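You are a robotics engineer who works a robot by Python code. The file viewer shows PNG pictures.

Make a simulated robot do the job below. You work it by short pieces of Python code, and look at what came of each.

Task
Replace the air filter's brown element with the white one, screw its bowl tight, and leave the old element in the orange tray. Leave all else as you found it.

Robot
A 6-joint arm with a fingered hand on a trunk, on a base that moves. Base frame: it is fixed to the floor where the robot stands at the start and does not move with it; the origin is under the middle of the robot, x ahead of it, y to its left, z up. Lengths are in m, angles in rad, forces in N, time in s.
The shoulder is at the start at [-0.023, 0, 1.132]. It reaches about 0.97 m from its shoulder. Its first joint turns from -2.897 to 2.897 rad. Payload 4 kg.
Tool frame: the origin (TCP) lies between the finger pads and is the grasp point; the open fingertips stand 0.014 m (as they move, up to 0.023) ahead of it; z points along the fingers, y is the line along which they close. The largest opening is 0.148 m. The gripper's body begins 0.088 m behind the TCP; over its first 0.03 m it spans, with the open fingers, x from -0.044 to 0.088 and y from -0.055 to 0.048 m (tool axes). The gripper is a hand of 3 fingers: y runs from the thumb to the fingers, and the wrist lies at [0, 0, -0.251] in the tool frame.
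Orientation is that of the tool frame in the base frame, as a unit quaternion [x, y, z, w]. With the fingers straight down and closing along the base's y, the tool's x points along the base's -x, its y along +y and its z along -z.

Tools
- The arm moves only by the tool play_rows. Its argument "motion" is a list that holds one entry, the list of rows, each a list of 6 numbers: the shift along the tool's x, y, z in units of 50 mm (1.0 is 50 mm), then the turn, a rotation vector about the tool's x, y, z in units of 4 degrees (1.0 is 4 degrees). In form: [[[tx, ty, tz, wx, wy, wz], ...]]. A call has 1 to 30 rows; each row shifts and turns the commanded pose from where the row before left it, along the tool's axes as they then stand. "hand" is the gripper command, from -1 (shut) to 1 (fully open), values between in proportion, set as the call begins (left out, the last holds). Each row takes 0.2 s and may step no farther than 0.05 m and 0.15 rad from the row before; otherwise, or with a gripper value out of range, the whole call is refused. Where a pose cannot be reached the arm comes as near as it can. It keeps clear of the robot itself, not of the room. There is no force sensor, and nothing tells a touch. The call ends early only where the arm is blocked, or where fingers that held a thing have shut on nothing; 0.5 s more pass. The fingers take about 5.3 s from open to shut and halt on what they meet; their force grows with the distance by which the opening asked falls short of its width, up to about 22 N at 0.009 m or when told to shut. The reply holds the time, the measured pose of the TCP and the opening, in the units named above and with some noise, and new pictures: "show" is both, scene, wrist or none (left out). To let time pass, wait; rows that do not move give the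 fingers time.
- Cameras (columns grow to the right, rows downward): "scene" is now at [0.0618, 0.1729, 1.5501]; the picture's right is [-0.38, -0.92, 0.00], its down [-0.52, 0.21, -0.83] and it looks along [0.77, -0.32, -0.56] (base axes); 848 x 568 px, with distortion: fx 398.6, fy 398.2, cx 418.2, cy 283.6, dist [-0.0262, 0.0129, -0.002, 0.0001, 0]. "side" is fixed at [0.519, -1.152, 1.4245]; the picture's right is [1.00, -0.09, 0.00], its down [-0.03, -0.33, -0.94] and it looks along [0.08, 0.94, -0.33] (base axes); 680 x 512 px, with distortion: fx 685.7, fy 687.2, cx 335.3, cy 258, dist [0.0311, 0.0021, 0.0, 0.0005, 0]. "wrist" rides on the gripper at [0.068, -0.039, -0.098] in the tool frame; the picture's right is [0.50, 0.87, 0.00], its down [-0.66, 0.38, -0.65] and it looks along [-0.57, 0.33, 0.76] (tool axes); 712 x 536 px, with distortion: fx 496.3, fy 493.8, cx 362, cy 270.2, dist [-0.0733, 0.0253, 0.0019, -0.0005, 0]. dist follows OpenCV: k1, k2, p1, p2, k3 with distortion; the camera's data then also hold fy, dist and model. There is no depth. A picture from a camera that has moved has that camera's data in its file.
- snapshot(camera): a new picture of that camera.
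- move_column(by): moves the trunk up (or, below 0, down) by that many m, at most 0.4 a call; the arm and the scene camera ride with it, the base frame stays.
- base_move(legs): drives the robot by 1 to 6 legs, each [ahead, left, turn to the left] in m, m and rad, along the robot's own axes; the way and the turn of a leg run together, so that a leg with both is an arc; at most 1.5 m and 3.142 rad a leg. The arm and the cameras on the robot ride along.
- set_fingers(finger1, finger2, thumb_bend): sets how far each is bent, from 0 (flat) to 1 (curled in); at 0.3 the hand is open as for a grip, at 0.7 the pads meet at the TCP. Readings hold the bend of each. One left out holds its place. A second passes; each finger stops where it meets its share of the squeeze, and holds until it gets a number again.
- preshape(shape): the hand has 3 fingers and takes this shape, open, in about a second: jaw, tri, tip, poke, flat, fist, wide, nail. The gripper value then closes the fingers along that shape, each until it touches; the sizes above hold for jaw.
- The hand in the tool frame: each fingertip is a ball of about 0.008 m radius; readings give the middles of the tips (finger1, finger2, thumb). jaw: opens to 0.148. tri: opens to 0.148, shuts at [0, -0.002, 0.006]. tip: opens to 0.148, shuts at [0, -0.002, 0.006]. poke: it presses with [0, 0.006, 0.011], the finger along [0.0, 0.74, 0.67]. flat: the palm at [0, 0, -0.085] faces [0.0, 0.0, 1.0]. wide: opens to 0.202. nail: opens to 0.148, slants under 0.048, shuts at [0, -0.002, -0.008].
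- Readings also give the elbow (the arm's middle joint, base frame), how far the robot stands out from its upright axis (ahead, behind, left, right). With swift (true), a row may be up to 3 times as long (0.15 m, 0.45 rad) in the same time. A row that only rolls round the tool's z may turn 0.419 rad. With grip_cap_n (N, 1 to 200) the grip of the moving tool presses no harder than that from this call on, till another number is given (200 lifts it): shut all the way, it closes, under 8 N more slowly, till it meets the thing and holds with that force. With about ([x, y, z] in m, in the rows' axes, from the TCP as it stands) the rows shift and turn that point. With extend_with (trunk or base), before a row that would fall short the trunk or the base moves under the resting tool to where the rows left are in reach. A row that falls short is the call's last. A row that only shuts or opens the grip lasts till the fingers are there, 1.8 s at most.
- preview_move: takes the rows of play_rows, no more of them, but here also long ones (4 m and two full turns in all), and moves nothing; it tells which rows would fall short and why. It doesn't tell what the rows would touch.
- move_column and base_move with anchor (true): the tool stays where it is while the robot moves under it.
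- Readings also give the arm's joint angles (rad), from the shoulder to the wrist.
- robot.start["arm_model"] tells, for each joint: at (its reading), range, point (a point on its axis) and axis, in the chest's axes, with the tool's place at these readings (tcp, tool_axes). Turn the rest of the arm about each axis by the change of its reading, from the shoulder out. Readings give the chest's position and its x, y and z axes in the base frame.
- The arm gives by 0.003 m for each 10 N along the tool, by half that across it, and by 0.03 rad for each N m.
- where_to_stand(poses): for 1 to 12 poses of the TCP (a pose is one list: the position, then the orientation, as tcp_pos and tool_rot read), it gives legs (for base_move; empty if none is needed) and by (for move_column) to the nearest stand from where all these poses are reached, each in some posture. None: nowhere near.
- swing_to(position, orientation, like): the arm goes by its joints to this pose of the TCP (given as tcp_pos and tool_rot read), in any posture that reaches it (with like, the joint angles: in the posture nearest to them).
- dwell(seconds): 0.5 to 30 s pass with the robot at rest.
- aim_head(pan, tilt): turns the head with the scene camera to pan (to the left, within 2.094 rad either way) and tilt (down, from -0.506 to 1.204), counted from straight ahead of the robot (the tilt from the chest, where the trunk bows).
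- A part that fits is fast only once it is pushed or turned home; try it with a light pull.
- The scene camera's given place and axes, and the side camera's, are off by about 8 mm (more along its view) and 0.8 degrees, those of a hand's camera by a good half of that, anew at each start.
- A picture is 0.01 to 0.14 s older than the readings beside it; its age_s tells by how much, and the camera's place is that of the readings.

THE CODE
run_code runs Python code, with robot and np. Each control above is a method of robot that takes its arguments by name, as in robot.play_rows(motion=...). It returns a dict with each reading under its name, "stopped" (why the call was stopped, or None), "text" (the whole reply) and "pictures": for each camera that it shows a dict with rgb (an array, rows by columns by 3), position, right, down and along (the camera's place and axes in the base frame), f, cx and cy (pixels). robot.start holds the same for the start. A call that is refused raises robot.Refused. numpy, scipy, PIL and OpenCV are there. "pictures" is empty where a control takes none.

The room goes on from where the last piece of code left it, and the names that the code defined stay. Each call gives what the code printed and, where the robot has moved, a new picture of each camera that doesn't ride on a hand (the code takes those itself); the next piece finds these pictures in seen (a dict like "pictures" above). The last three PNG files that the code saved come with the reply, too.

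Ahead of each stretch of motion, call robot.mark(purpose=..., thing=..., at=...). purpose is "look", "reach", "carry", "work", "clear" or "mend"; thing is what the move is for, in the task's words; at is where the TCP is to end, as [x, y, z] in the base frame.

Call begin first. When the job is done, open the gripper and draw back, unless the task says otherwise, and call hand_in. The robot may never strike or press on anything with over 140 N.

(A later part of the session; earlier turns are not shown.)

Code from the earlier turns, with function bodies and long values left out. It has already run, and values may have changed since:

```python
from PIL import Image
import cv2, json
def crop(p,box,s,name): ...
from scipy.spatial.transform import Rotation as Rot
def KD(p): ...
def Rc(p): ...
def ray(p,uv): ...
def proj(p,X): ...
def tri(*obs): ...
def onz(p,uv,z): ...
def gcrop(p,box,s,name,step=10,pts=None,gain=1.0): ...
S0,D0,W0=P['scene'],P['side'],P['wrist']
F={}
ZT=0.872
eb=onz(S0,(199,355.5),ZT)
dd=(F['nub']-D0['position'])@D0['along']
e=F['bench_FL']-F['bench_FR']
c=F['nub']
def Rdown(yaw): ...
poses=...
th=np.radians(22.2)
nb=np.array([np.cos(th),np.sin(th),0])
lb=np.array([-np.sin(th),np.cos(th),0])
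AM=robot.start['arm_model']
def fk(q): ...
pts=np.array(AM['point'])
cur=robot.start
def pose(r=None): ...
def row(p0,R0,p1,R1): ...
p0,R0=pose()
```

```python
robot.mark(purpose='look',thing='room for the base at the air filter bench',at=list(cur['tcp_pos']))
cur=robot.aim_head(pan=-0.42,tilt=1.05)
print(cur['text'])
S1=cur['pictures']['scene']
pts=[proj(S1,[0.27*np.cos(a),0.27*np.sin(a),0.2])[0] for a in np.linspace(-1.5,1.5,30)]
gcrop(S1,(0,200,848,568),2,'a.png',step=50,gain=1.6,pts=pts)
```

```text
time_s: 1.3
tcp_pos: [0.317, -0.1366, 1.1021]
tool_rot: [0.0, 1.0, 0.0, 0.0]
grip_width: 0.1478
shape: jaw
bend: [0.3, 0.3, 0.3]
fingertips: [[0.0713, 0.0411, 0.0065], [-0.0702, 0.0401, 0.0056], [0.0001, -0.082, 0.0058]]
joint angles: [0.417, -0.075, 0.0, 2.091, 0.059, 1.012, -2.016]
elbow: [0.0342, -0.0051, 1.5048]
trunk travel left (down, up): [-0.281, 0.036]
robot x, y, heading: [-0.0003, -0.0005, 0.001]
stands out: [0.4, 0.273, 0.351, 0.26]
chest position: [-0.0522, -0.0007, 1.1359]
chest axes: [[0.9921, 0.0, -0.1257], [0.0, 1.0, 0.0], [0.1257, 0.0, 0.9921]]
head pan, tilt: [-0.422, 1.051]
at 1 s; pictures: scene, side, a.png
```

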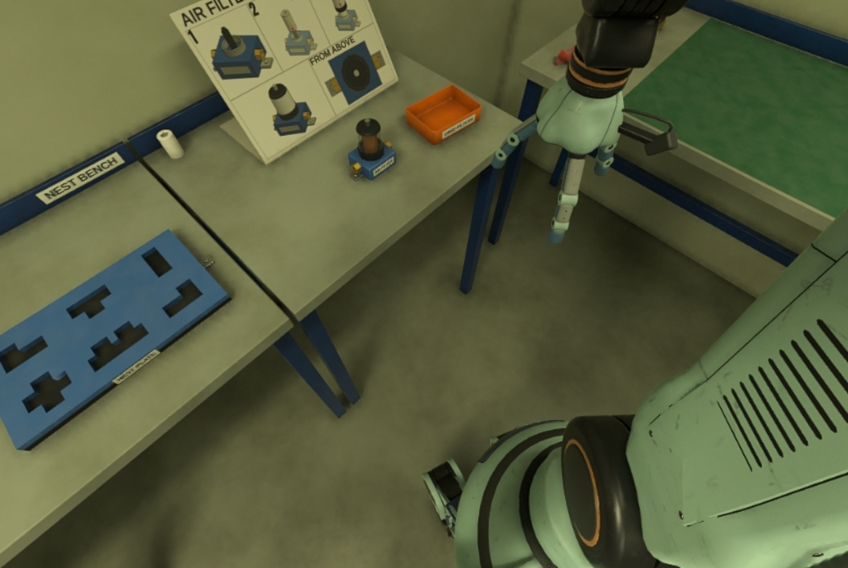

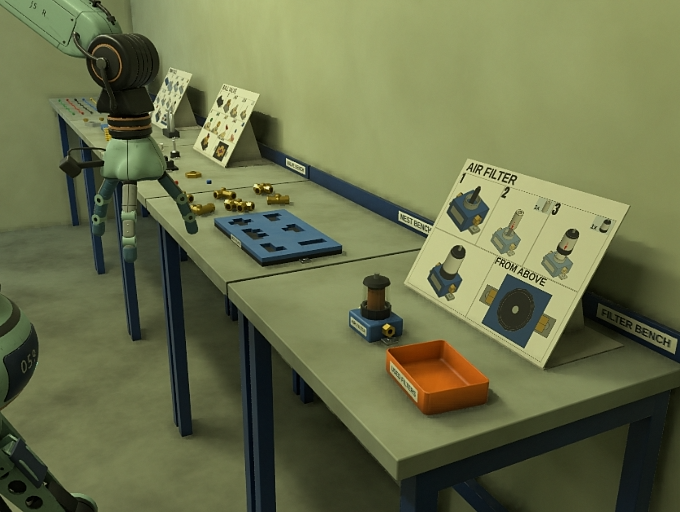

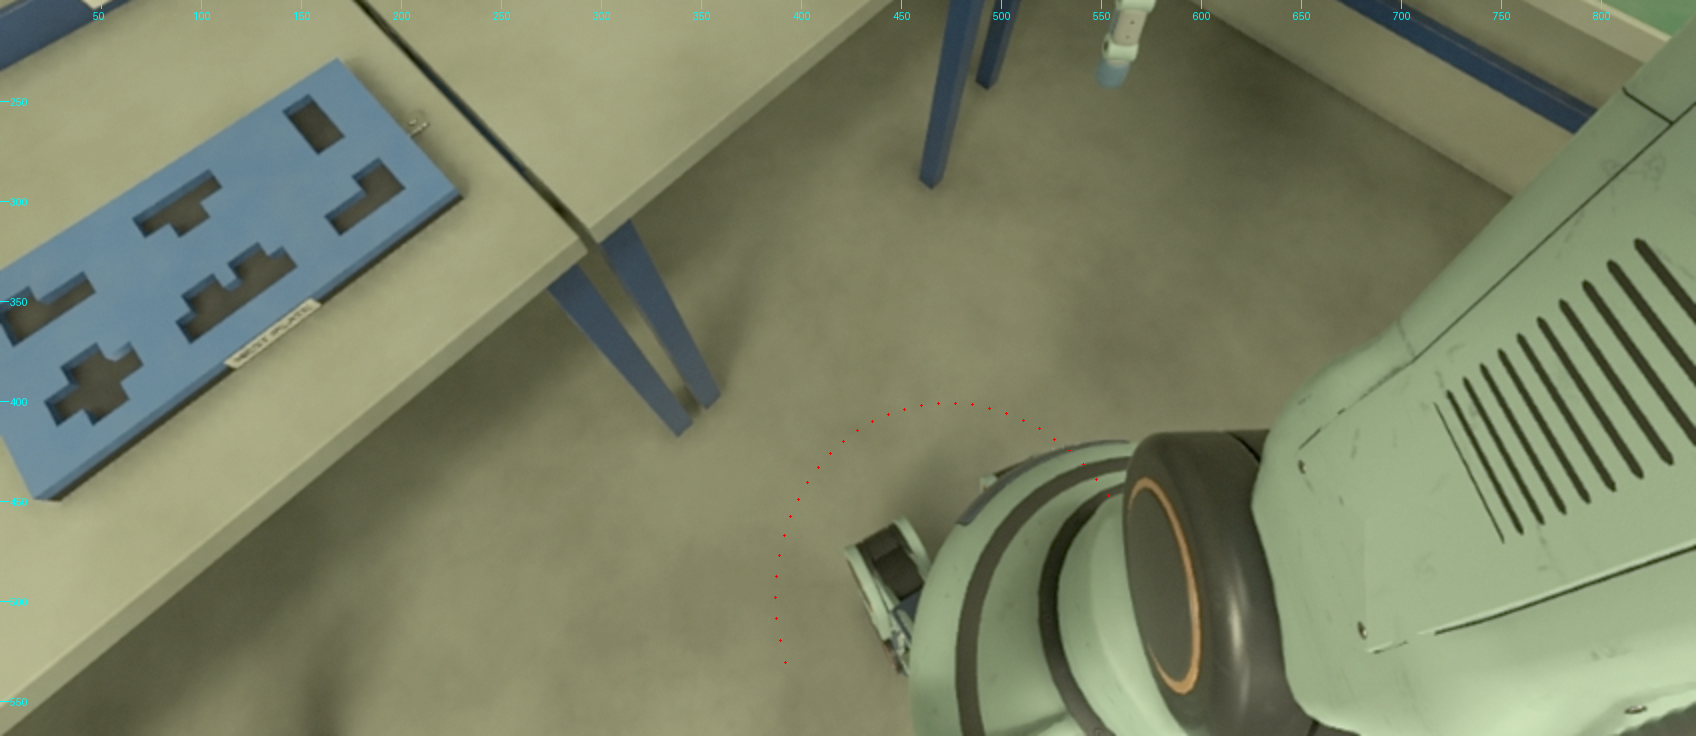

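```python
from scipy.optimize import least_squares
obs=[(S1,(455,530)),(S1,(459,497)),(S1,(473,467)),(S1,(500,442)),(S1,(530,427)),(S1,(555,420)),(S1,(456,560)),(D0,(38,350)),(D0,(33,328)),(D0,(34,372)),(D0,(20,392)),(D0,(18,308))]
def res(x):
    out=[]
    for p,uv in obs:
        o,d=ray(p,uv); out.append(np.linalg.norm(np.cross(x[:3]-o,d))-x[3])
    return out
s=least_squares(res,[-0.07,0,0.9,0.17]);print(s.x,s.fun)
for z in (0.5,0.55,0.6,0.65): print(z,onz(S1,(422,475),z),onz(S1,(452,458),z))
for y in (-0.1,-0.14,-0.18):
    o,d=ray(D0,(97,511)); print(o+d*(y-o[1])/d[1])
for uv in ((359,398),(353,404),(465,293)):
    X=onz(S1,uv,0);print(X@nb,X@lb)
for uv in ((298,314),(400,228),(100,470)):
    X=onz(S1,uv,ZT);print(X@nb,X@lb)
print(S1['position'])
```

```text
[-0.0835  0.0074  0.8594  0.1561] [-0.0001  0.0016  0.001  -0.0024 -0.0012  0.004   0.0012  0.0043  0.0014  0.0026 -0.0061 -0.0064]
0.5 [0.0975 0.144  0.5   ] [0.1018 0.0646 0.5   ]
0.55 [0.0945 0.1458 0.55  ] [0.0986 0.0704 0.55  ]
0.6 [0.0915 0.1476 0.6   ] [0.0954 0.0761 0.6   ]
0.65 [0.0885 0.1494 0.65  ] [0.0922 0.0818 0.65  ]
[ 0.1852 -0.1     0.5934]
[ 0.1979 -0.14    0.625 ]
[ 0.2106 -0.18    0.6566]
0.5184380209322701 0.03965234122848361
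0.5180859318228719 0.07024626235986901
0.5214583422552952 -0.5791558424929939
0.4665722317573337 0.08028877068501866
0.47041859023289795 -0.17998534519252007
0.4752966677661267 0.4414584452626278
[0.0372 0.1806 1.5107]
at 1 s; pictures: none, as the robot has not moved
```

```python
robot.mark(purpose='reach',thing="air filter's bowl",at=[0.672,-0.137,1.102])
cur=robot.base_move(legs=[[0.355,0,0]])
print(cur['text'])
S2=cur['pictures']['scene']
def snap(c='wrist'): return robot.snapshot(camera=c)['pictures'][c]
W1=snap(); Image.fromarray(W1['rgb']).save('a.png')
print({a:b for a,b in W1.items() if a!='rgb'})
views=[(W1,cur)]
```

```text
time_s: 8.2
tcp_pos: [0.6553, -0.1387, 1.103]
tool_rot: [0.002, 1.0, -0.001, 0.0]
grip_width: 0.1478
shape: jaw
bend: [0.3, 0.3, 0.3]
fingertips: [[0.0713, 0.0411, 0.0065], [-0.0702, 0.0401, 0.0056], [0.0001, -0.082, 0.0058]]
joint angles: [0.417, -0.075, 0.0, 2.091, 0.059, 1.012, -2.016]
elbow: [0.3717, -0.0047, 1.5032]
trunk travel left (down, up): [-0.281, 0.036]
robot x, y, heading: [0.3374, -0.0027, -0.0]
stands out: [0.4, 0.273, 0.351, 0.26]
chest position: [0.2862, -0.0008, 1.1355]
chest axes: [[0.9921, -0.0038, -0.1257], [0.0038, 1.0, 0.0], [0.1257, -0.0005, 0.9921]]
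head pan, tilt: [-0.422, 1.051]
stopped in leg 1: the robot was blocked (the scanner: something stands in the base's way); the commanded pose is now the measured one
{'position': array([ 0.5873, -0.1784,  1.199 ]), 'right': array([-0.4974,  0.8676, -0.0015]), 'down': array([0.6566, 0.3775, 0.653 ]), 'along': array([ 0.567 ,  0.3238, -0.7574]), 'f': 496.3, 'cx': 362.0, 'cy': 270.2, 'fy': 493.8, 'dist': array([-0.0733,  0.0253,  0.0019, -0.0005,  0.    ]), 'model': 'radial', 'age_s': 0.095}
at 8 s; pictures: scene, side, a.png
```

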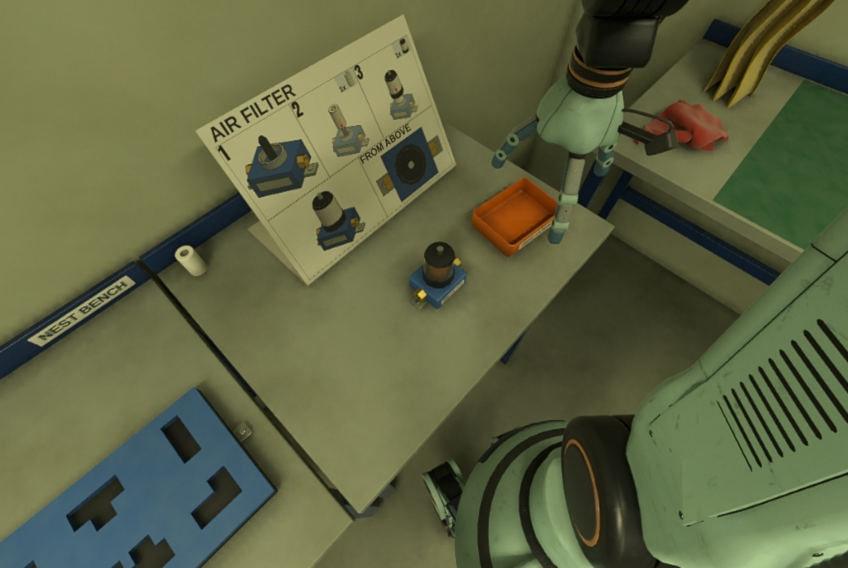

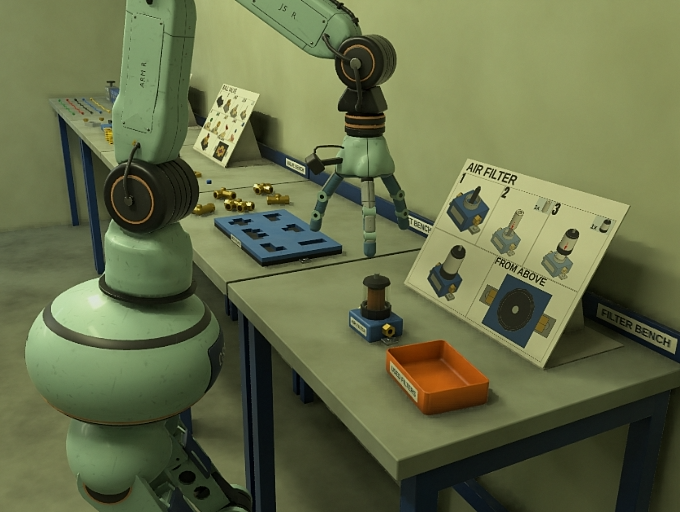

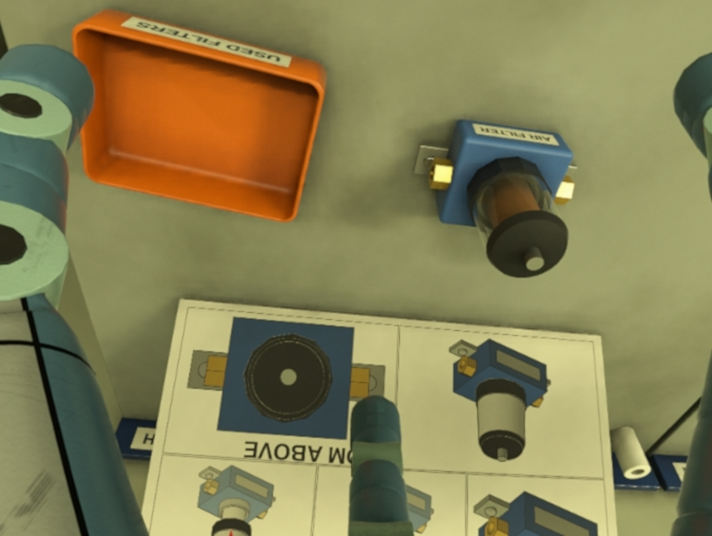

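```python
gcrop(W1,(405,110,590,290),6,'a.png',gain=1.4)
gcrop(W1,(595,415,665,490),10,'b.png',gain=1.)
a=gcrop(S2,(400,230,480,315),9,None,gain=1.3);b=gcrop(S2,(165,230,220,315),9,None)
im=Image.new('RGB',(a.width+b.width,a.height));im.paste(a,(0,0));im.paste(b,(a.width,0));im.save('c.png')
for i in range(3):
    w=snap();print(w['position'],w['right'],w['along'])
```

```text
[ 0.5873 -0.1784  1.199 ] [-0.4974  0.8676 -0.0015] [ 0.567   0.3238 -0.7574]
[ 0.5873 -0.1784  1.199 ] [-0.4974  0.8676 -0.0015] [ 0.567   0.3238 -0.7574]
[ 0.5873 -0.1784  1.199 ] [-0.4974  0.8676 -0.0015] [ 0.567   0.3238 -0.7574]
at 8 s; pictures: a.png, b.png, c.png
```

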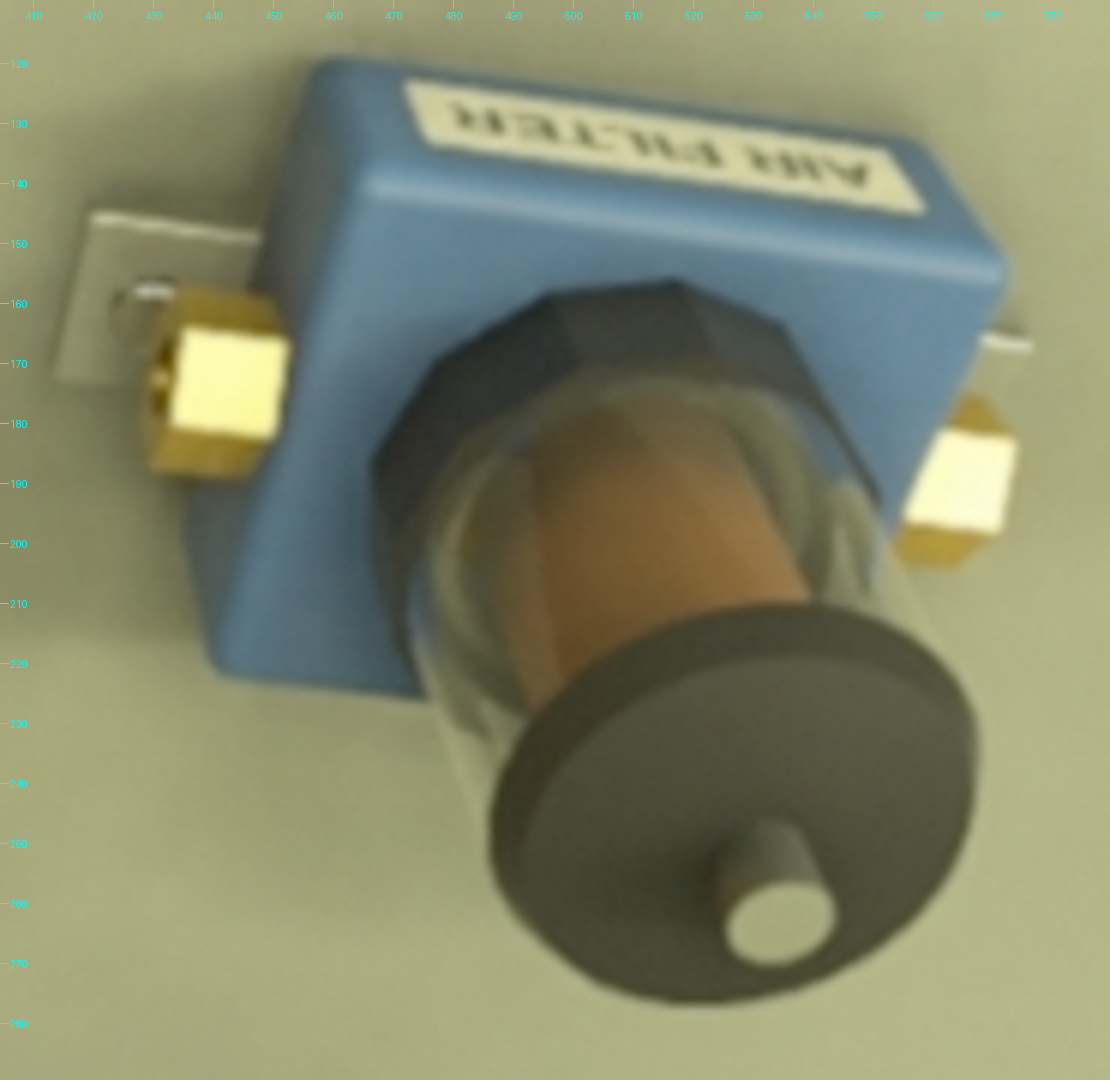

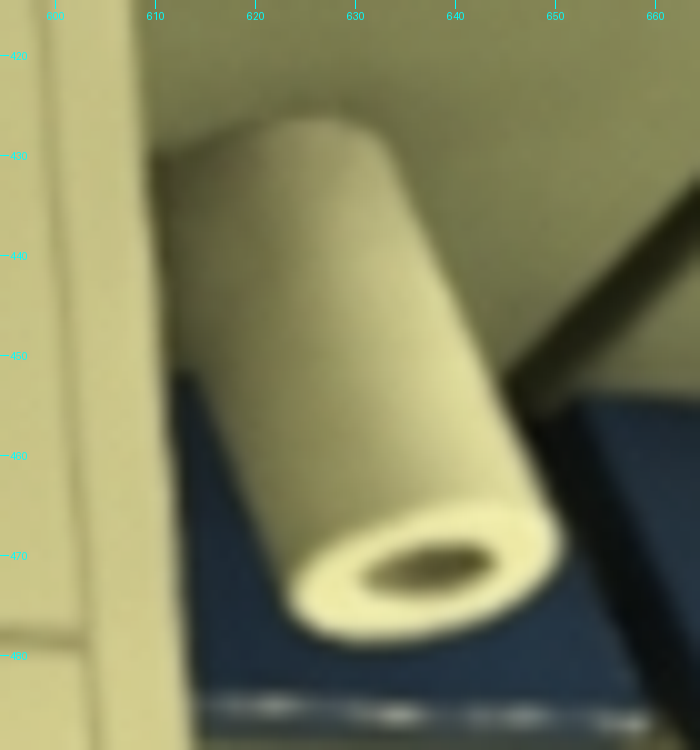

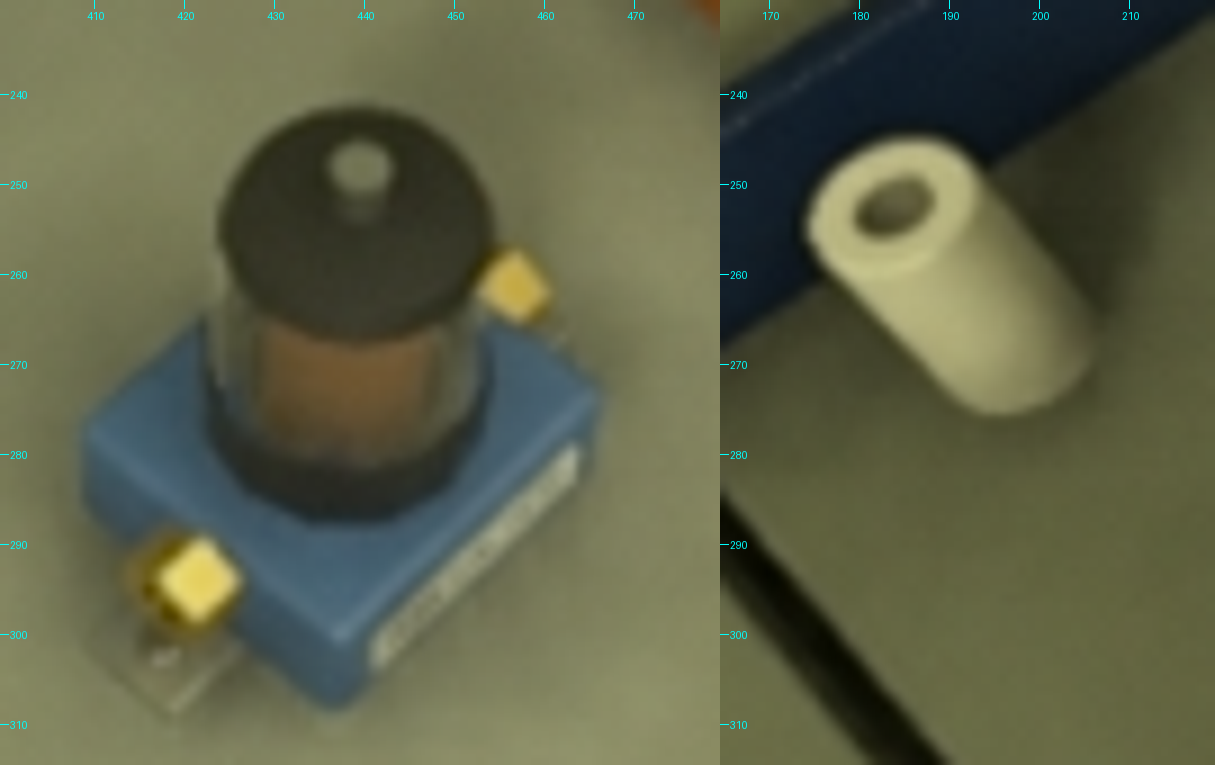

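```python
print(tri((W1,(534.6,263.3)),(W0,(291,488.5))))
print(tri((W1,(534.6,263.3)),(S2,(439.4,248.3))))
print(tri((S0,(381,334)),(S2,(439.4,248.3))))
print(tri((W1,(534.6,263.3)),(S2,(439.4,248.3)),(D0,(376.3,273.6))))
print('white',tri((W1,(637,471.5)),(S2,(183.8,252.4))),tri((S0,(192,339)),(S2,(183.8,252.4))))
from scipy.spatial.transform import Slerp
def yaw_of(R):
    x=R.apply([1,0,0]); return np.arctan2(-x[1],-x[0])
def path_rows(poses):
    return [row(*poses[i],*poses[i+1]) for i in range(len(poses)-1)]
def ik(p,R,q0,r=None):
    r=r or cur
    C=np.array(r['chest axes']).T; c=np.array(r['chest position'])
    pl=C.T@(np.array(p)-c); Rl=C.T@R.as_matrix()
    def f(x):
        q=np.insert(x,2,0); a,b=fk(q)
        return np.r_[a-pl,0.2*Rot.from_matrix(b.T@Rl).as_rotvec()]
    s=least_squares(f,np.delete(np.array(q0,float),2)); return np.insert(s.x,2,0),np.linalg.norm(s.fun)
q=cur['joint angles']
for y in np.linspace(0,-5.2,8):
    q,e=ik([0.693,0,0.95],Rdown(y),q);print(y,q,e)
```

```text
(array([0.6984, 0.0025, 0.9768]), [array([0.5, 0.5]), array([-0.3, -0.3])])
(array([ 0.6959, -0.003 ,  0.9834]), [array([-0.6,  1.4]), array([0.2, 0.5])])
(array([ 0.7013, -0.0044,  0.9755]), [array([ 0.5, -0.3]), array([-0.6,  0.5])])
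(array([ 0.6946, -0.003 ,  0.9884]), [array([3.2, 5.5]), array([ 0.7, -0.7]), array([-0.7,  1.8])])
white (array([0.9197, 0.4   , 0.9138]), [array([-0.9,  2. ]), array([0.5, 1.4])]) (array([0.9268, 0.4022, 0.9102]), [array([0.2, 0. ]), array([-0.3,  0. ])])
0.0 [-0.0064  0.2122  0.      2.2389 -0.0014  0.5643 -1.567 ] 4.80138460585333e-09
-0.7428571428571429 [-0.0064  0.2121  0.      2.239  -0.0014  0.5643 -0.8241] 1.6724054521157084e-10
-1.4857142857142858 [-0.0065  0.2121  0.      2.239  -0.0014  0.5643 -0.0812] 9.217911370116891e-11
-2.2285714285714286 [-0.0065  0.2121  0.      2.239  -0.0015  0.5643  0.6618] 1.4160689805109486e-10
-2.9714285714285715 [-0.0066  0.2122  0.      2.2389 -0.0015  0.5643  1.4047] 1.4927964580313343e-10
-3.7142857142857144 [-0.0065  0.2122  0.      2.2388 -0.0014  0.5644  2.1475] 1.5793119876036825e-10
-4.457142857142857 [-0.0064  0.2123  0.      2.2388 -0.0014  0.5644  2.8902] 1.22984239682733e-10
-5.2 [-0.0064  0.2122  0.      2.2388 -0.0014  0.5644  3.633 ] 1.1285697445567393e-10
at 8 s; pictures: none, as the robot has not moved
```

```python
class St: pass
st=St()
st.p,R_=pose(); st.yaw=yaw_of(R_); st.tilt=(R_*Rdown(st.yaw).inv()).as_rotvec()
def RR(yaw,tilt): return Rot.from_rotvec(tilt)*Rdown(yaw)
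def plan(wps,step=0.04,rstep=0.14):
    # wps: list of (p,yaw,tilt[,step])
    seq=[(st.p.copy(),st.yaw,st.tilt.copy())]
    for w in wps:
        pa,ya,ta=seq[-1]
        pb=pa if w[0] is None else np.array(w[0],float); yb=ya if w[1] is None else w[1]; tb=ta if (len(w)<3 or w[2] is None) else np.array(w[2],float)
        s=w[3] if len(w)>3 else step
        n=max(1,int(np.ceil(max(np.linalg.norm(pb-pa)/s,np.hypot(yb-ya,np.linalg.norm(tb-ta))/rstep)-1e-9)))
        for i in range(1,n+1):
            f=i/n; seq.append((pa+(pb-pa)*f,ya+(yb-ya)*f,ta+(tb-ta)*f))
    return seq
def rows_of(seq): return [[round(float(v),6) for v in r] for r in path_rows([(p,RR(y,t)) for p,y,t in seq])]
log=[]
def report(r):
    p,R=pose(r); e=(R*RR(st.yaw,st.tilt).inv()).as_rotvec()
    print('t',r['time_s'],'p',p,'err mm',np.round((p-st.p)*1000,1),'rot err',np.round(e,4),'yaw',round(st.yaw,3),'w',r['grip_width'],'q',r['joint angles'],'stop',r['stopped'])
def play(seq,**kw):
    global cur
    cur=robot.play_rows(motion=[rows_of(seq)],**kw)
    st.p,st.yaw,st.tilt=seq[-1][0].copy(),seq[-1][1],seq[-1][2].copy()
    report(cur); log.append((st.p.copy(),st.yaw,st.tilt.copy(),cur))
    if cur['stopped']: print(cur['text'])
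    return cur
def go(wps,step=0.04,rstep=0.14,**kw): return play(plan(wps,step,rstep),**kw)
Z3=np.zeros(3)
robot.mark(purpose='reach',thing="air filter's bowl",at=[0.697,-0.001,0.945])
ims=[]
for p,y,h in (([0.685,-0.045,1.07],-1.5,0.6),([0.697,-0.001,1.035],-3.0,0.3),([0.697,-0.001,0.995],-4.45,0.15)):
    r=go([(p,y,Z3)],rstep=0.3,swift=True,hand=h)
    w=snap(); views.append((w,r)); ims.append(w['rgb'])
    if r['stopped']: break
for n,i in zip('abc',ims): Image.fromarray(i).save(n+'.png')
print(cur['text'])
```

```text
t 9.6 p [ 0.6845 -0.0453  1.0689] err mm [-0.5 -0.3 -1.1] rot err [ 0.0014  0.0015 -0.0029] yaw -1.5 w 0.1146 q [0.127, -0.028, 0.0, 2.129, 0.023, 0.918, -0.213] stop None
t 11.0 p [ 0.6962 -0.0018  1.0349] err mm [-0.8 -0.8 -0.1] rot err [ 0.0036  0.0063 -0.0055] yaw -3.0 w 0.0947 q [0.002, 0.049, 0.0, 2.145, 0.003, 0.824, 1.426] stop None
t 12.6 p [ 0.6968 -0.0006  0.9944] err mm [-0.2  0.4 -0.6] rot err [-0.0012 -0.0016 -0.003 ] yaw -4.45 w 0.0845 q [-0.003, 0.122, 0.0, 2.196, -0.002, 0.696, 2.883] stop None
time_s: 12.6
tcp_pos: [0.6968, -0.0006, 0.9944]
tool_rot: [0.793, -0.61, 0.001, 0.0]
grip_width: 0.0845
shape: jaw
bend: [0.47, 0.47, 0.47]
fingertips: [[0.044, 0.0246, 0.0059], [-0.0439, 0.0247, 0.0057], [-0.0003, -0.0492, 0.0062]]
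joint angles: [-0.003, 0.122, 0.0, 2.196, -0.002, 0.696, 2.883]
elbow: [0.4452, -0.0013, 1.4874]
joints allow a turn about the tool's z of: [0.0, -5.76]
trunk travel left (down, up): [-0.281, 0.036]
robot x, y, heading: [0.3374, -0.0027, -0.0]
stands out: [0.438, 0.273, 0.351, 0.26]
chest position: [0.2861, -0.0009, 1.1355]
chest axes: [[0.9921, -0.0038, -0.1256], [0.0038, 1.0, 0.0001], [0.1256, -0.0005, 0.9921]]
head pan, tilt: [-0.422, 1.051]
at 13 s; pictures: scene, side, a.png, b.png, c.png
```

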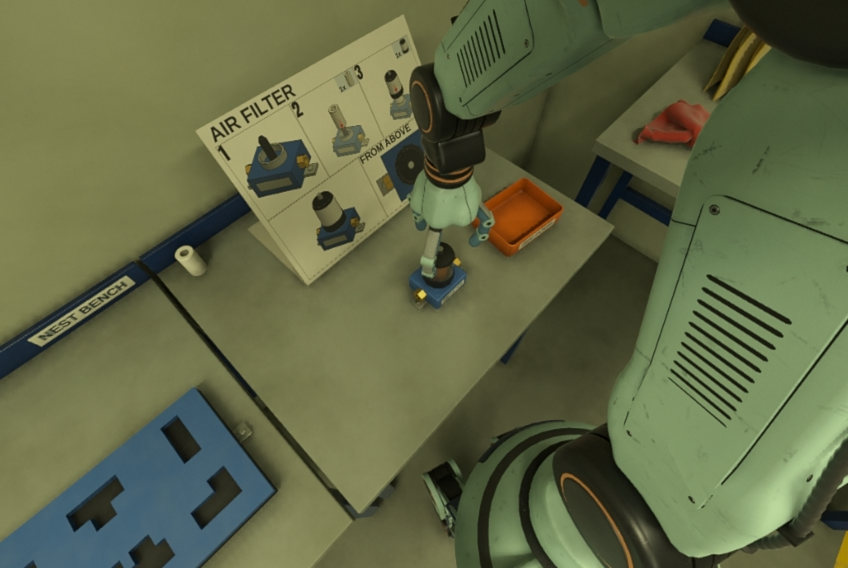

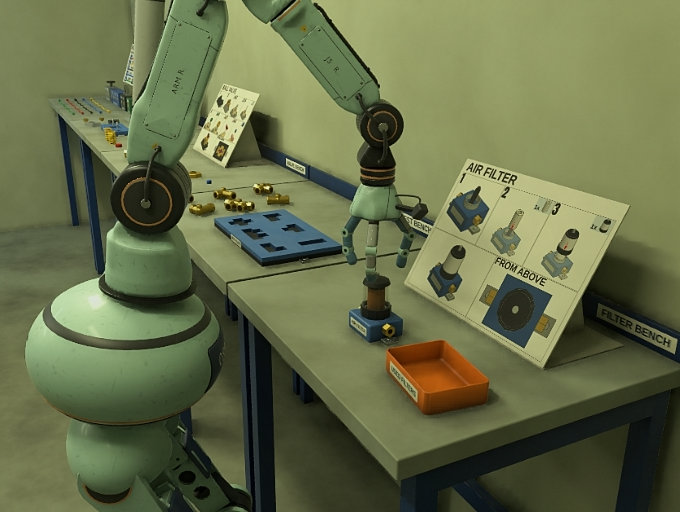

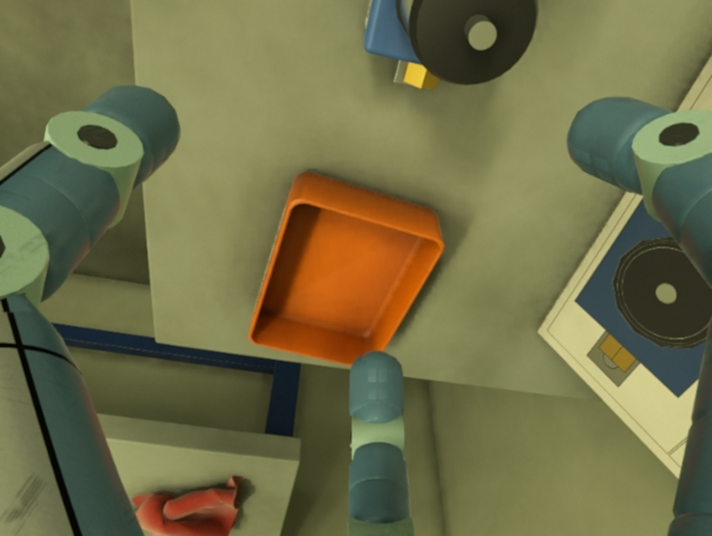

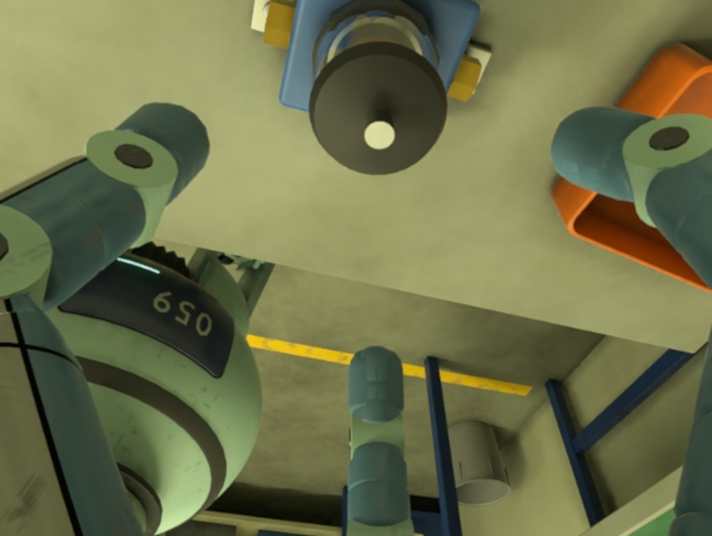

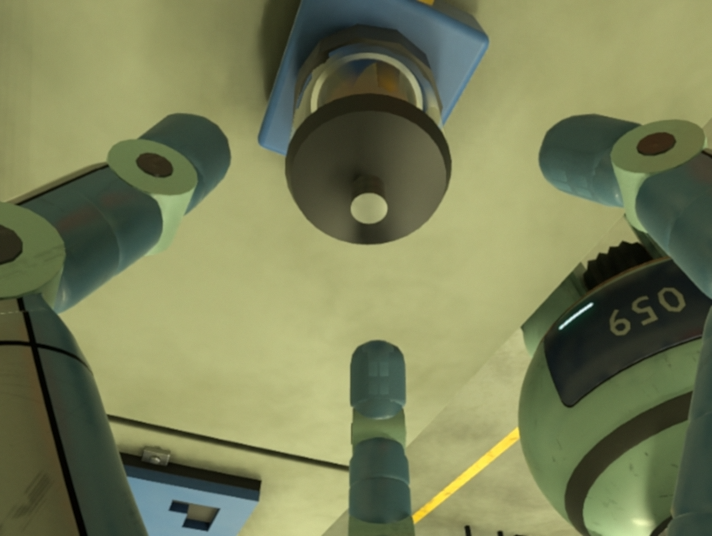

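```python
from scipy.ndimage import map_coordinates, gaussian_filter
def edgefit(p,uv,r0,r1,sign=-1,n=72,ch=None,angs=None):
    g=p['rgb'].astype(float); g=g.mean(2) if ch is None else g@np.array(ch,float)
    g=gaussian_filter(g,0.6)
    pts=[]
    for a in (np.linspace(0,2*np.pi,n,endpoint=False) if angs is None else angs):
        rs=np.arange(r0,r1,0.1); v=map_coordinates(g,[uv[1]+rs*np.sin(a),uv[0]+rs*np.cos(a)],order=3,mode='nearest',prefilter=False)
        d=sign*np.gradient(v); k=np.argmax(d); pts.append([uv[0]+rs[k]*np.cos(a),uv[1]+rs[k]*np.sin(a)])
    pts=np.array(pts); return cv2.fitEllipse(pts.astype(np.float32)),pts
W2,W3,W4=[v[0] for v in views[1:4]]
nubs={}
for n,w,uv,r in (('W1',W1,(534.6,263.3),8),('W2',W2,(482,35),14),('W3',W3,(379,135),14),('W4',W4,(368.5,208),17)):
    e,pts=edgefit(w,uv,r*0.6,r*1.4); nubs[n]=e[0]; print(n,e)
# nominal camera in tool frame
for w,r in views:
    p,R=pose(r); print(R.inv().apply(w['position']-p),(R.inv()*Rot.from_matrix(Rc(w))).as_rotvec())
def multi(items,name,s=8,h=20):
    ims=[gcrop(p,(int(u)-h,int(v)-h,int(u)+h,int(v)+h),s,None,pts=[(u,v)],gain=1.2) for p,(u,v) in items]
    nc=min(4,len(ims)); nr=-(-len(ims)//nc); W=2*h*s
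    im=Image.new('RGB',(nc*W,nr*W))
    for i,x in enumerate(ims): im.paste(x,((i%nc)*W,(i//nc)*W))
    im.save(name)
print(edgefit(W0,(180,510),3,9)[0],edgefit(W1,(288,376),5,12)[0],edgefit(W2,(666,293),6,15)[0])
multi([(W1,(179,298)),(W2,(538,332)),(W1,(601,336)),(W0,(412.5,473.5)),(W1,(472,123)),(W1,(553,135)),(W1,(559,145)),(W1,(476,133)),(W3,(492,52)),(W1,(419.5,145)),(W3,(251,28)),(W2,(153,343))],'a.png')
```

```text
W1 ((534.7312622070312, 263.3144836425781), (12.624948501586914, 18.221424102783203), 71.43663787841797)
W2 ((482.1408386230469, 35.15484619140625), (26.671445846557617, 30.62974739074707), 39.7514762878418)
W3 ((379.0926818847656, 134.74786376953125), (27.939105987548828, 30.348052978515625), 82.23455047607422)
W4 ((368.5755920410156, 207.92076110839844), (30.79144287109375, 36.769866943359375), 89.48075866699219)
[ 0.0678 -0.0402 -0.0959] [-0.6454 -0.3719  1.0001]
[ 0.0672 -0.0411 -0.0978] [-0.6445 -0.3709  1.0011]
[ 0.0686 -0.0386 -0.0977] [-0.6459 -0.3705  1.0019]
[ 0.0682 -0.0376 -0.0966] [-0.6452 -0.3734  0.999 ]
((179.86453247070312, 509.5443420410156), (10.887134552001953, 12.053328514099121), 30.506242752075195) ((287.9720153808594, 376.53204345703125), (15.688244819641113, 16.0235538482666), 17.608129501342773) ((665.7701416015625, 293.0013122558594), (18.83147621154785, 21.715023040771484), 127.7531967163086)
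at 13 s; pictures: a.png
```

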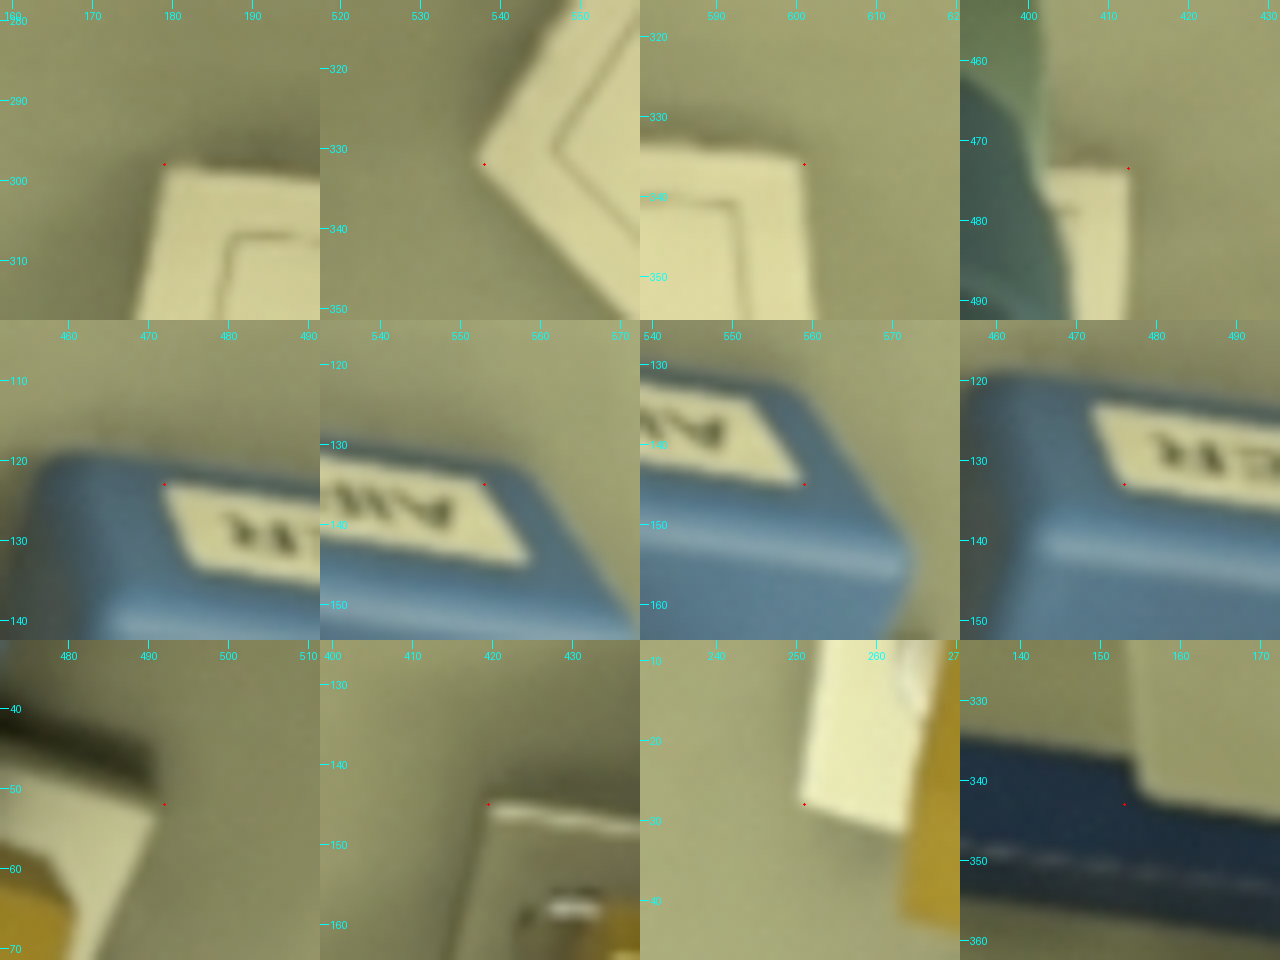

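```python
OBS={
'nub':[(W0,(291,488.5)),(W1,nubs['W1']),(W2,nubs['W2']),(W3,nubs['W3']),(W4,nubs['W4'])],
'dot':[(W0,(179.9,509.5)),(W1,(288,376.5)),(W2,(665.8,293))],
'cBR':[(W1,(187.3,306.5)),(W2,(546.4,330))],
'cBL':[(W1,(600.7,335.5)),(W0,(412.5,473.7))],
'lBR':[(W1,(471.7,122.5)),(W0,(274,376.5))],
'lBL':[(W1,(552.6,134.4)),(W0,(330,381.3))],
'lTL':[(W1,(559,145.3)),(W0,(329,394))],
'lTR':[(W1,(475.5,133.4)),(W0,(272,389.5))],
'tabR':[(W1,(419.5,145.5)),(W3,(491,53.5)),(W0,(246.5,383.8))],
}
def corr(p,x):
    q=dict(p); R=Rc(p); q['position']=np.array(p['position'])+R@x[:3]; R2=R@Rot.from_rotvec(x[3:6]).as_matrix()
    q['right'],q['down'],q['along']=R2.T; return q
def ba(OBS,x0=np.zeros(6)):
    ks=list(OBS); X0=np.concatenate([tri(*OBS[k])[0] for k in ks])
    def f(x):
        out=list(x[:3]/0.004)+list(x[3:6]/0.007)
        for i,k in enumerate(ks):
            X=x[6+3*i:9+3*i]
            for p,uv in OBS[k]:
                d=np.linalg.norm(X-p['position']); s=np.hypot(0.5,500*0.0003/d)*(3 if p is W0 else 1)
                out+=list((proj(corr(p,x),X)[0]-uv)/s)
        return out
    s=least_squares(f,np.r_[x0,X0],x_scale=0.001)
    cov=np.linalg.inv(s.jac.T@s.jac); sd=np.sqrt(np.diag(cov))
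    print('cal',s.x[:6],sd[:6],'chi2',2*s.cost,len(s.fun)-len(s.x))
    pts={}
    for i,k in enumerate(ks):
        X=s.x[6+3*i:9+3*i]; pts[k]=X; print(k,X,sd[6+3*i:9+3*i],[list(np.round(proj(corr(p,s.x),X)[0]-uv,1)) for p,uv in OBS[k]].__repr__().replace('np.float64',''))
    return s.x[:6],pts
cal,PT=ba(OBS)
def fkw(r):
    C=np.array(r['chest axes']).T; a,b=fk(r['joint angles']); return C@a+r['chest position'],Rot.from_matrix(C@b)
for w,r in [(W0,robot.start)]+views:
    p,R=fkw(r); print(p-r['tcp_pos'],R.inv().apply(w['position']-p),(R.inv()*Rot.from_matrix(Rc(w))).as_rotvec())
```

```text
cal [-0.0025  0.0072 -0.0015 -0.0237 -0.0033  0.0121] [0.0004 0.0027 0.003  0.0027 0.0014 0.0021] chi2 233.26320829503712 19
nub [ 0.7014 -0.0044  0.9992] [0.0002 0.0004 0.0043] [[(-2.7), (1.0)], [(3.1), (-1.5)], [(1.7), (-2.5)], [(5.2), (4.4)], [(-4.0), (-3.3)]]
dot [ 0.9264 -0.062   0.9522] [0.0017 0.0006 0.0047] [[(0.4), (-0.7)], [(0.8), (-2.1)], [(1.0), (1.6)]]
cBR [ 0.936  -0.1585  0.9076] [0.0019 0.0008 0.005 ] [[(0.4), (-1.0)], [(0.6), (0.8)]]
cBL [0.8024 0.2128 0.8895] [0.0024 0.004  0.0055] [[(0.1), (0.2)], [(-1.6), (-2.3)]]
lBR [ 0.6855 -0.0392  0.8892] [0.0012 0.0014 0.005 ] [[(-0.1), (-0.0)], [(0.6), (0.5)]]
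lBL [0.6647 0.0165 0.8879] [0.0011 0.0017 0.0049] [[(0.0), (0.0)], [(-0.5), (-0.5)]]
lTL [0.6648 0.016  0.9042] [0.001  0.0017 0.0049] [[(0.1), (0.1)], [(-0.7), (-0.6)]]
lTR [ 0.6856 -0.0396  0.9057] [0.0011 0.0014 0.0049] [[(-0.0), (-0.0)], [(0.4), (0.3)]]
tabR [ 0.725  -0.0584  0.8787] [0.0004 0.0003 0.0049] [[(-4.3), (2.3)], [(-4.3), (0.9)], [(0.1), (-1.5)]]
[-0.0002 -0.0011  0.0001] [ 0.069  -0.0385 -0.0979] [-0.648  -0.3746  1.0006]
[-0.0006 -0.0005 -0.0012] [ 0.0674 -0.0395 -0.0971] [-0.6447 -0.3739  0.9993]
[-0.0005 -0.0001  0.0007] [ 0.0674 -0.0406 -0.0971] [-0.6454 -0.3723  1.0022]
[ 0.0007 -0.0008  0.0007] [ 0.0684 -0.0392 -0.0969] [-0.6456 -0.3749  1.0013]
[-0.0007 -0.001  -0.0001] [ 0.0674 -0.0386 -0.0968] [-0.645  -0.3731  0.9991]
at 13 s; pictures: none, as the robot has not moved
```

```python
OBS['tabR']=[(W1,(413.7,172.7)),(W3,(491,53.5))]
CAMP=np.array([0.068,-0.0393,-0.0975]); CAMR=Rot.from_rotvec([-0.6455,-0.3727,1.0005])
def fuse(w,r):
    # average of the three pose readings -> tool pose; camera from the nominal mount
    p1,R1=pose(r); p2,R2=fkw(r); R3=Rot.from_matrix(Rc(w))*CAMR.inv(); p3=w['position']-R3.apply(CAMP)
    p2=p2+[0.0003,0.0006,0]
    p=(p1+p2+p3)/3; R=Rot.concatenate([R1,R2,R3]).mean()
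    w['tp'],w['tR']=p,R
    w['position']=p+R.apply(CAMP); w['right'],w['down'],w['along']=(R*CAMR).as_matrix().T
    return w
for w,r in [(W0,robot.start)]+views: fuse(w,r)
def ba(OBS,CIRC=(),x0=np.zeros(6),sp=0.0005,sr=0.0015):
    ks=list(OBS); X0=np.concatenate([tri(*OBS[k])[0] for k in ks])
    vs=[]
    for k in ks:
        for p,uv in OBS[k]:
            if not any(p is v for v in vs): vs.append(p)
    n0=6+len(X0)
    def cams(x): return {id(v):corr(v,x[:6]+x[n0+6*j:n0+6*j+6]) for j,v in enumerate(vs)}
    def f(x):
        out=list(x[:3]/0.004)+list(x[3:6]/0.007); C=cams(x)
        for j,v in enumerate(vs):
            m=4 if v is W0 else 1
            out+=list(x[n0+6*j:n0+6*j+3]/sp/m)+list(x[n0+6*j+3:n0+6*j+6]/sr/m**.5)
        for i,k in enumerate(ks):
            X=x[6+3*i:9+3*i]
            for p,uv in OBS[k]: out+=list((proj(C[id(p)],X)[0]-uv)/0.5)
        return out
    s=least_squares(f,np.r_[x0,X0,np.zeros(6*len(vs))],x_scale=0.001)
    cov=np.linalg.inv(s.jac.T@s.jac); sd=np.sqrt(np.diag(cov))
    print('cal',s.x[:6],sd[:6],'chi2',2*s.cost,len(s.fun)-len(s.x))
    pts={}
    for i,k in enumerate(ks):
        X=s.x[6+3*i:9+3*i]; pts[k]=X; print(k,X,sd[6+3*i:9+3*i])
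    print(s.x[n0:].reshape(-1,6))
    return s.x[:6],pts,cams(s.x)
cal,PT,CC=ba(OBS)
w=corr(W4,cal)
tips=[w['tp']+w['tR'].apply(t) for t in cur['fingertips']]
def circ(c,r,n=60,R=None):
    a=np.linspace(0,2*np.pi,n,endpoint=False); X=np.c_[r*np.cos(a),r*np.sin(a),0*a]
    return np.array(c)+(X if R is None else R.apply(X))
pts=[]
for t in tips:
    d=t-w['position']; Rr=Rot.align_vectors([d],[[0,0,1]])[0]; pts+=list(proj(w,circ(t,0.008,R=Rr)))
pts+=list(proj(w,[w['tp']+w['tR'].apply([0,0,z]) for z in np.arange(0,0.1,0.005)]))
gcrop(W4,(100,0,700,450),2,'a.png',step=50,pts=pts,gain=1.3)
```

```text
cal [-0.006  -0.0003 -0.0002 -0.0002  0.0056  0.001 ] [0.0006 0.0027 0.0031 0.0034 0.003  0.0037] chi2 5.524625889469642 17
nub [0.7003 0.     0.9762] [0.0004 0.0005 0.0045]
dot [ 0.9426 -0.0564  0.9212] [0.0024 0.0012 0.005 ]
cBR [ 0.9549 -0.1603  0.871 ] [0.0027 0.0014 0.0055]
cBL [0.793  0.2175 0.8667] [0.0019 0.0024 0.0053]
lBR [ 0.6771 -0.0422  0.8706] [0.0009 0.0008 0.0047]
lBL [0.6545 0.0142 0.8703] [0.001  0.0009 0.0048]
lTL [0.6551 0.014  0.8867] [0.001  0.0009 0.0047]
lTR [ 0.6777 -0.0421  0.8871] [0.0008 0.0008 0.0047]
tabR [ 0.7336 -0.0527  0.8648] [0.0006 0.0005 0.0054]
[[ 0.      0.0004  0.      0.      0.0002 -0.0003]
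 [ 0.0001 -0.0001 -0.0001  0.0001  0.0004  0.0001]
 [ 0.0001  0.      0.0001 -0.     -0.0001 -0.0001]
 [-0.      0.0002 -0.     -0.0002  0.0002  0.0001]
 [-0.0002 -0.0001 -0.      0.0001 -0.0003 -0.    ]]
at 13 s; pictures: a.png
```

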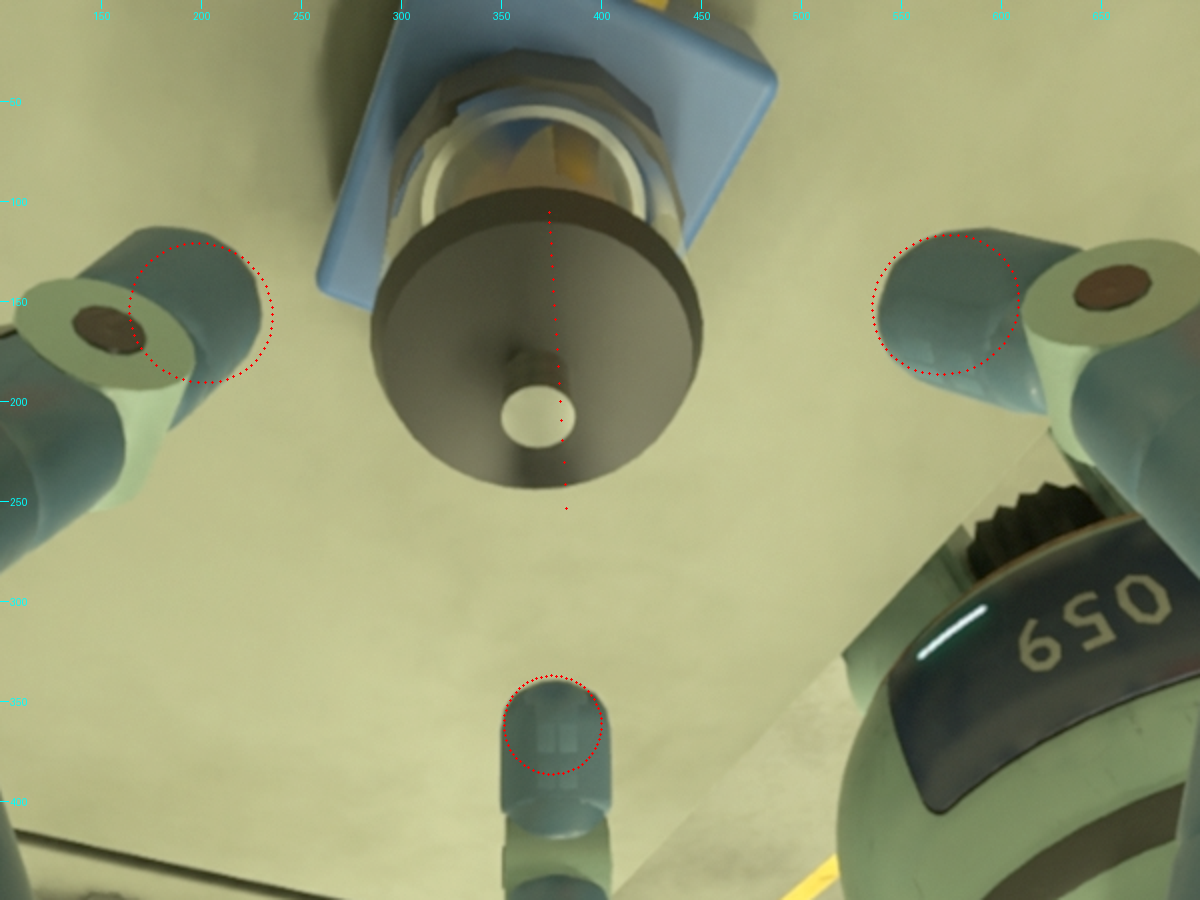

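```python
FX,FY=0.7003,0.0
ZT=0.862
def wshot():
    w=fuse(snap(),cur); w['r']=cur; w['cmd']=(st.p.copy(),st.yaw,st.tilt.copy()); return w
robot.mark(purpose='reach',thing="air filter's bowl",at=[FX,FY,0.944])
go([([FX,FY,0.944],None,None)],step=0.017,hand=-0.14)
W5=wshot()
e,_=edgefit(W5,proj(corr(W5,cal),PT['nub'])[0],10,32);print(e,proj(corr(W5,cal),PT['nub']))
go([(None,None,None)],hand=-1)
print(cur['text'])
W6=wshot()
Image.fromarray(W5['rgb']).save('a.png');Image.fromarray(W6['rgb']).save('b.png')
gcrop(snap('side'),(330,210,430,350),8,'c.png',gain=1.3)
```

```text
t 13.9 p [ 0.7006 -0.001   0.9429] err mm [ 0.3 -1.  -1.1] rot err [ 0.0016 -0.0012 -0.003 ] yaw -4.45 w 0.0633 q [-0.002, 0.243, 0.0, 2.218, 0.002, 0.555, 2.878] stop None
((386.3688049316406, 365.8467712402344), (30.85251235961914, 50.60752487182617), 87.25483703613281) [[385.4944 361.3381]]
t 15.6 p [ 0.701  -0.0007  0.9429] err mm [ 0.7 -0.7 -1.1] rot err [ 0.0028  0.0004 -0.003 ] yaw -4.45 w 0.0453 q [-0.002, 0.243, 0.0, 2.22, 0.003, 0.552, 2.878] stop None
time_s: 15.6
tcp_pos: [0.701, -0.0007, 0.9429]
tool_rot: [0.793, -0.61, -0.001, -0.001]
grip_width: 0.0453
shape: jaw
bend: [0.59, 0.58, 0.58]
fingertips: [[0.0256, 0.0151, 0.0057], [-0.0275, 0.0158, 0.0043], [0.0, -0.0287, 0.006]]
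joint angles: [-0.002, 0.243, 0.0, 2.22, 0.003, 0.552, 2.878]
elbow: [0.4888, -0.0016, 1.4685]
joints allow a turn about the tool's z of: [0.0, -5.76]
trunk travel left (down, up): [-0.281, 0.036]
robot x, y, heading: [0.3374, -0.0027, -0.0]
stands out: [0.442, 0.273, 0.351, 0.26]
chest position: [0.2866, -0.0007, 1.1356]
chest axes: [[0.992, -0.0038, -0.126], [0.0038, 1.0, -0.0001], [0.126, -0.0004, 0.992]]
head pan, tilt: [-0.422, 1.051]
at 16 s; pictures: scene, side, a.png, b.png, c.png
```

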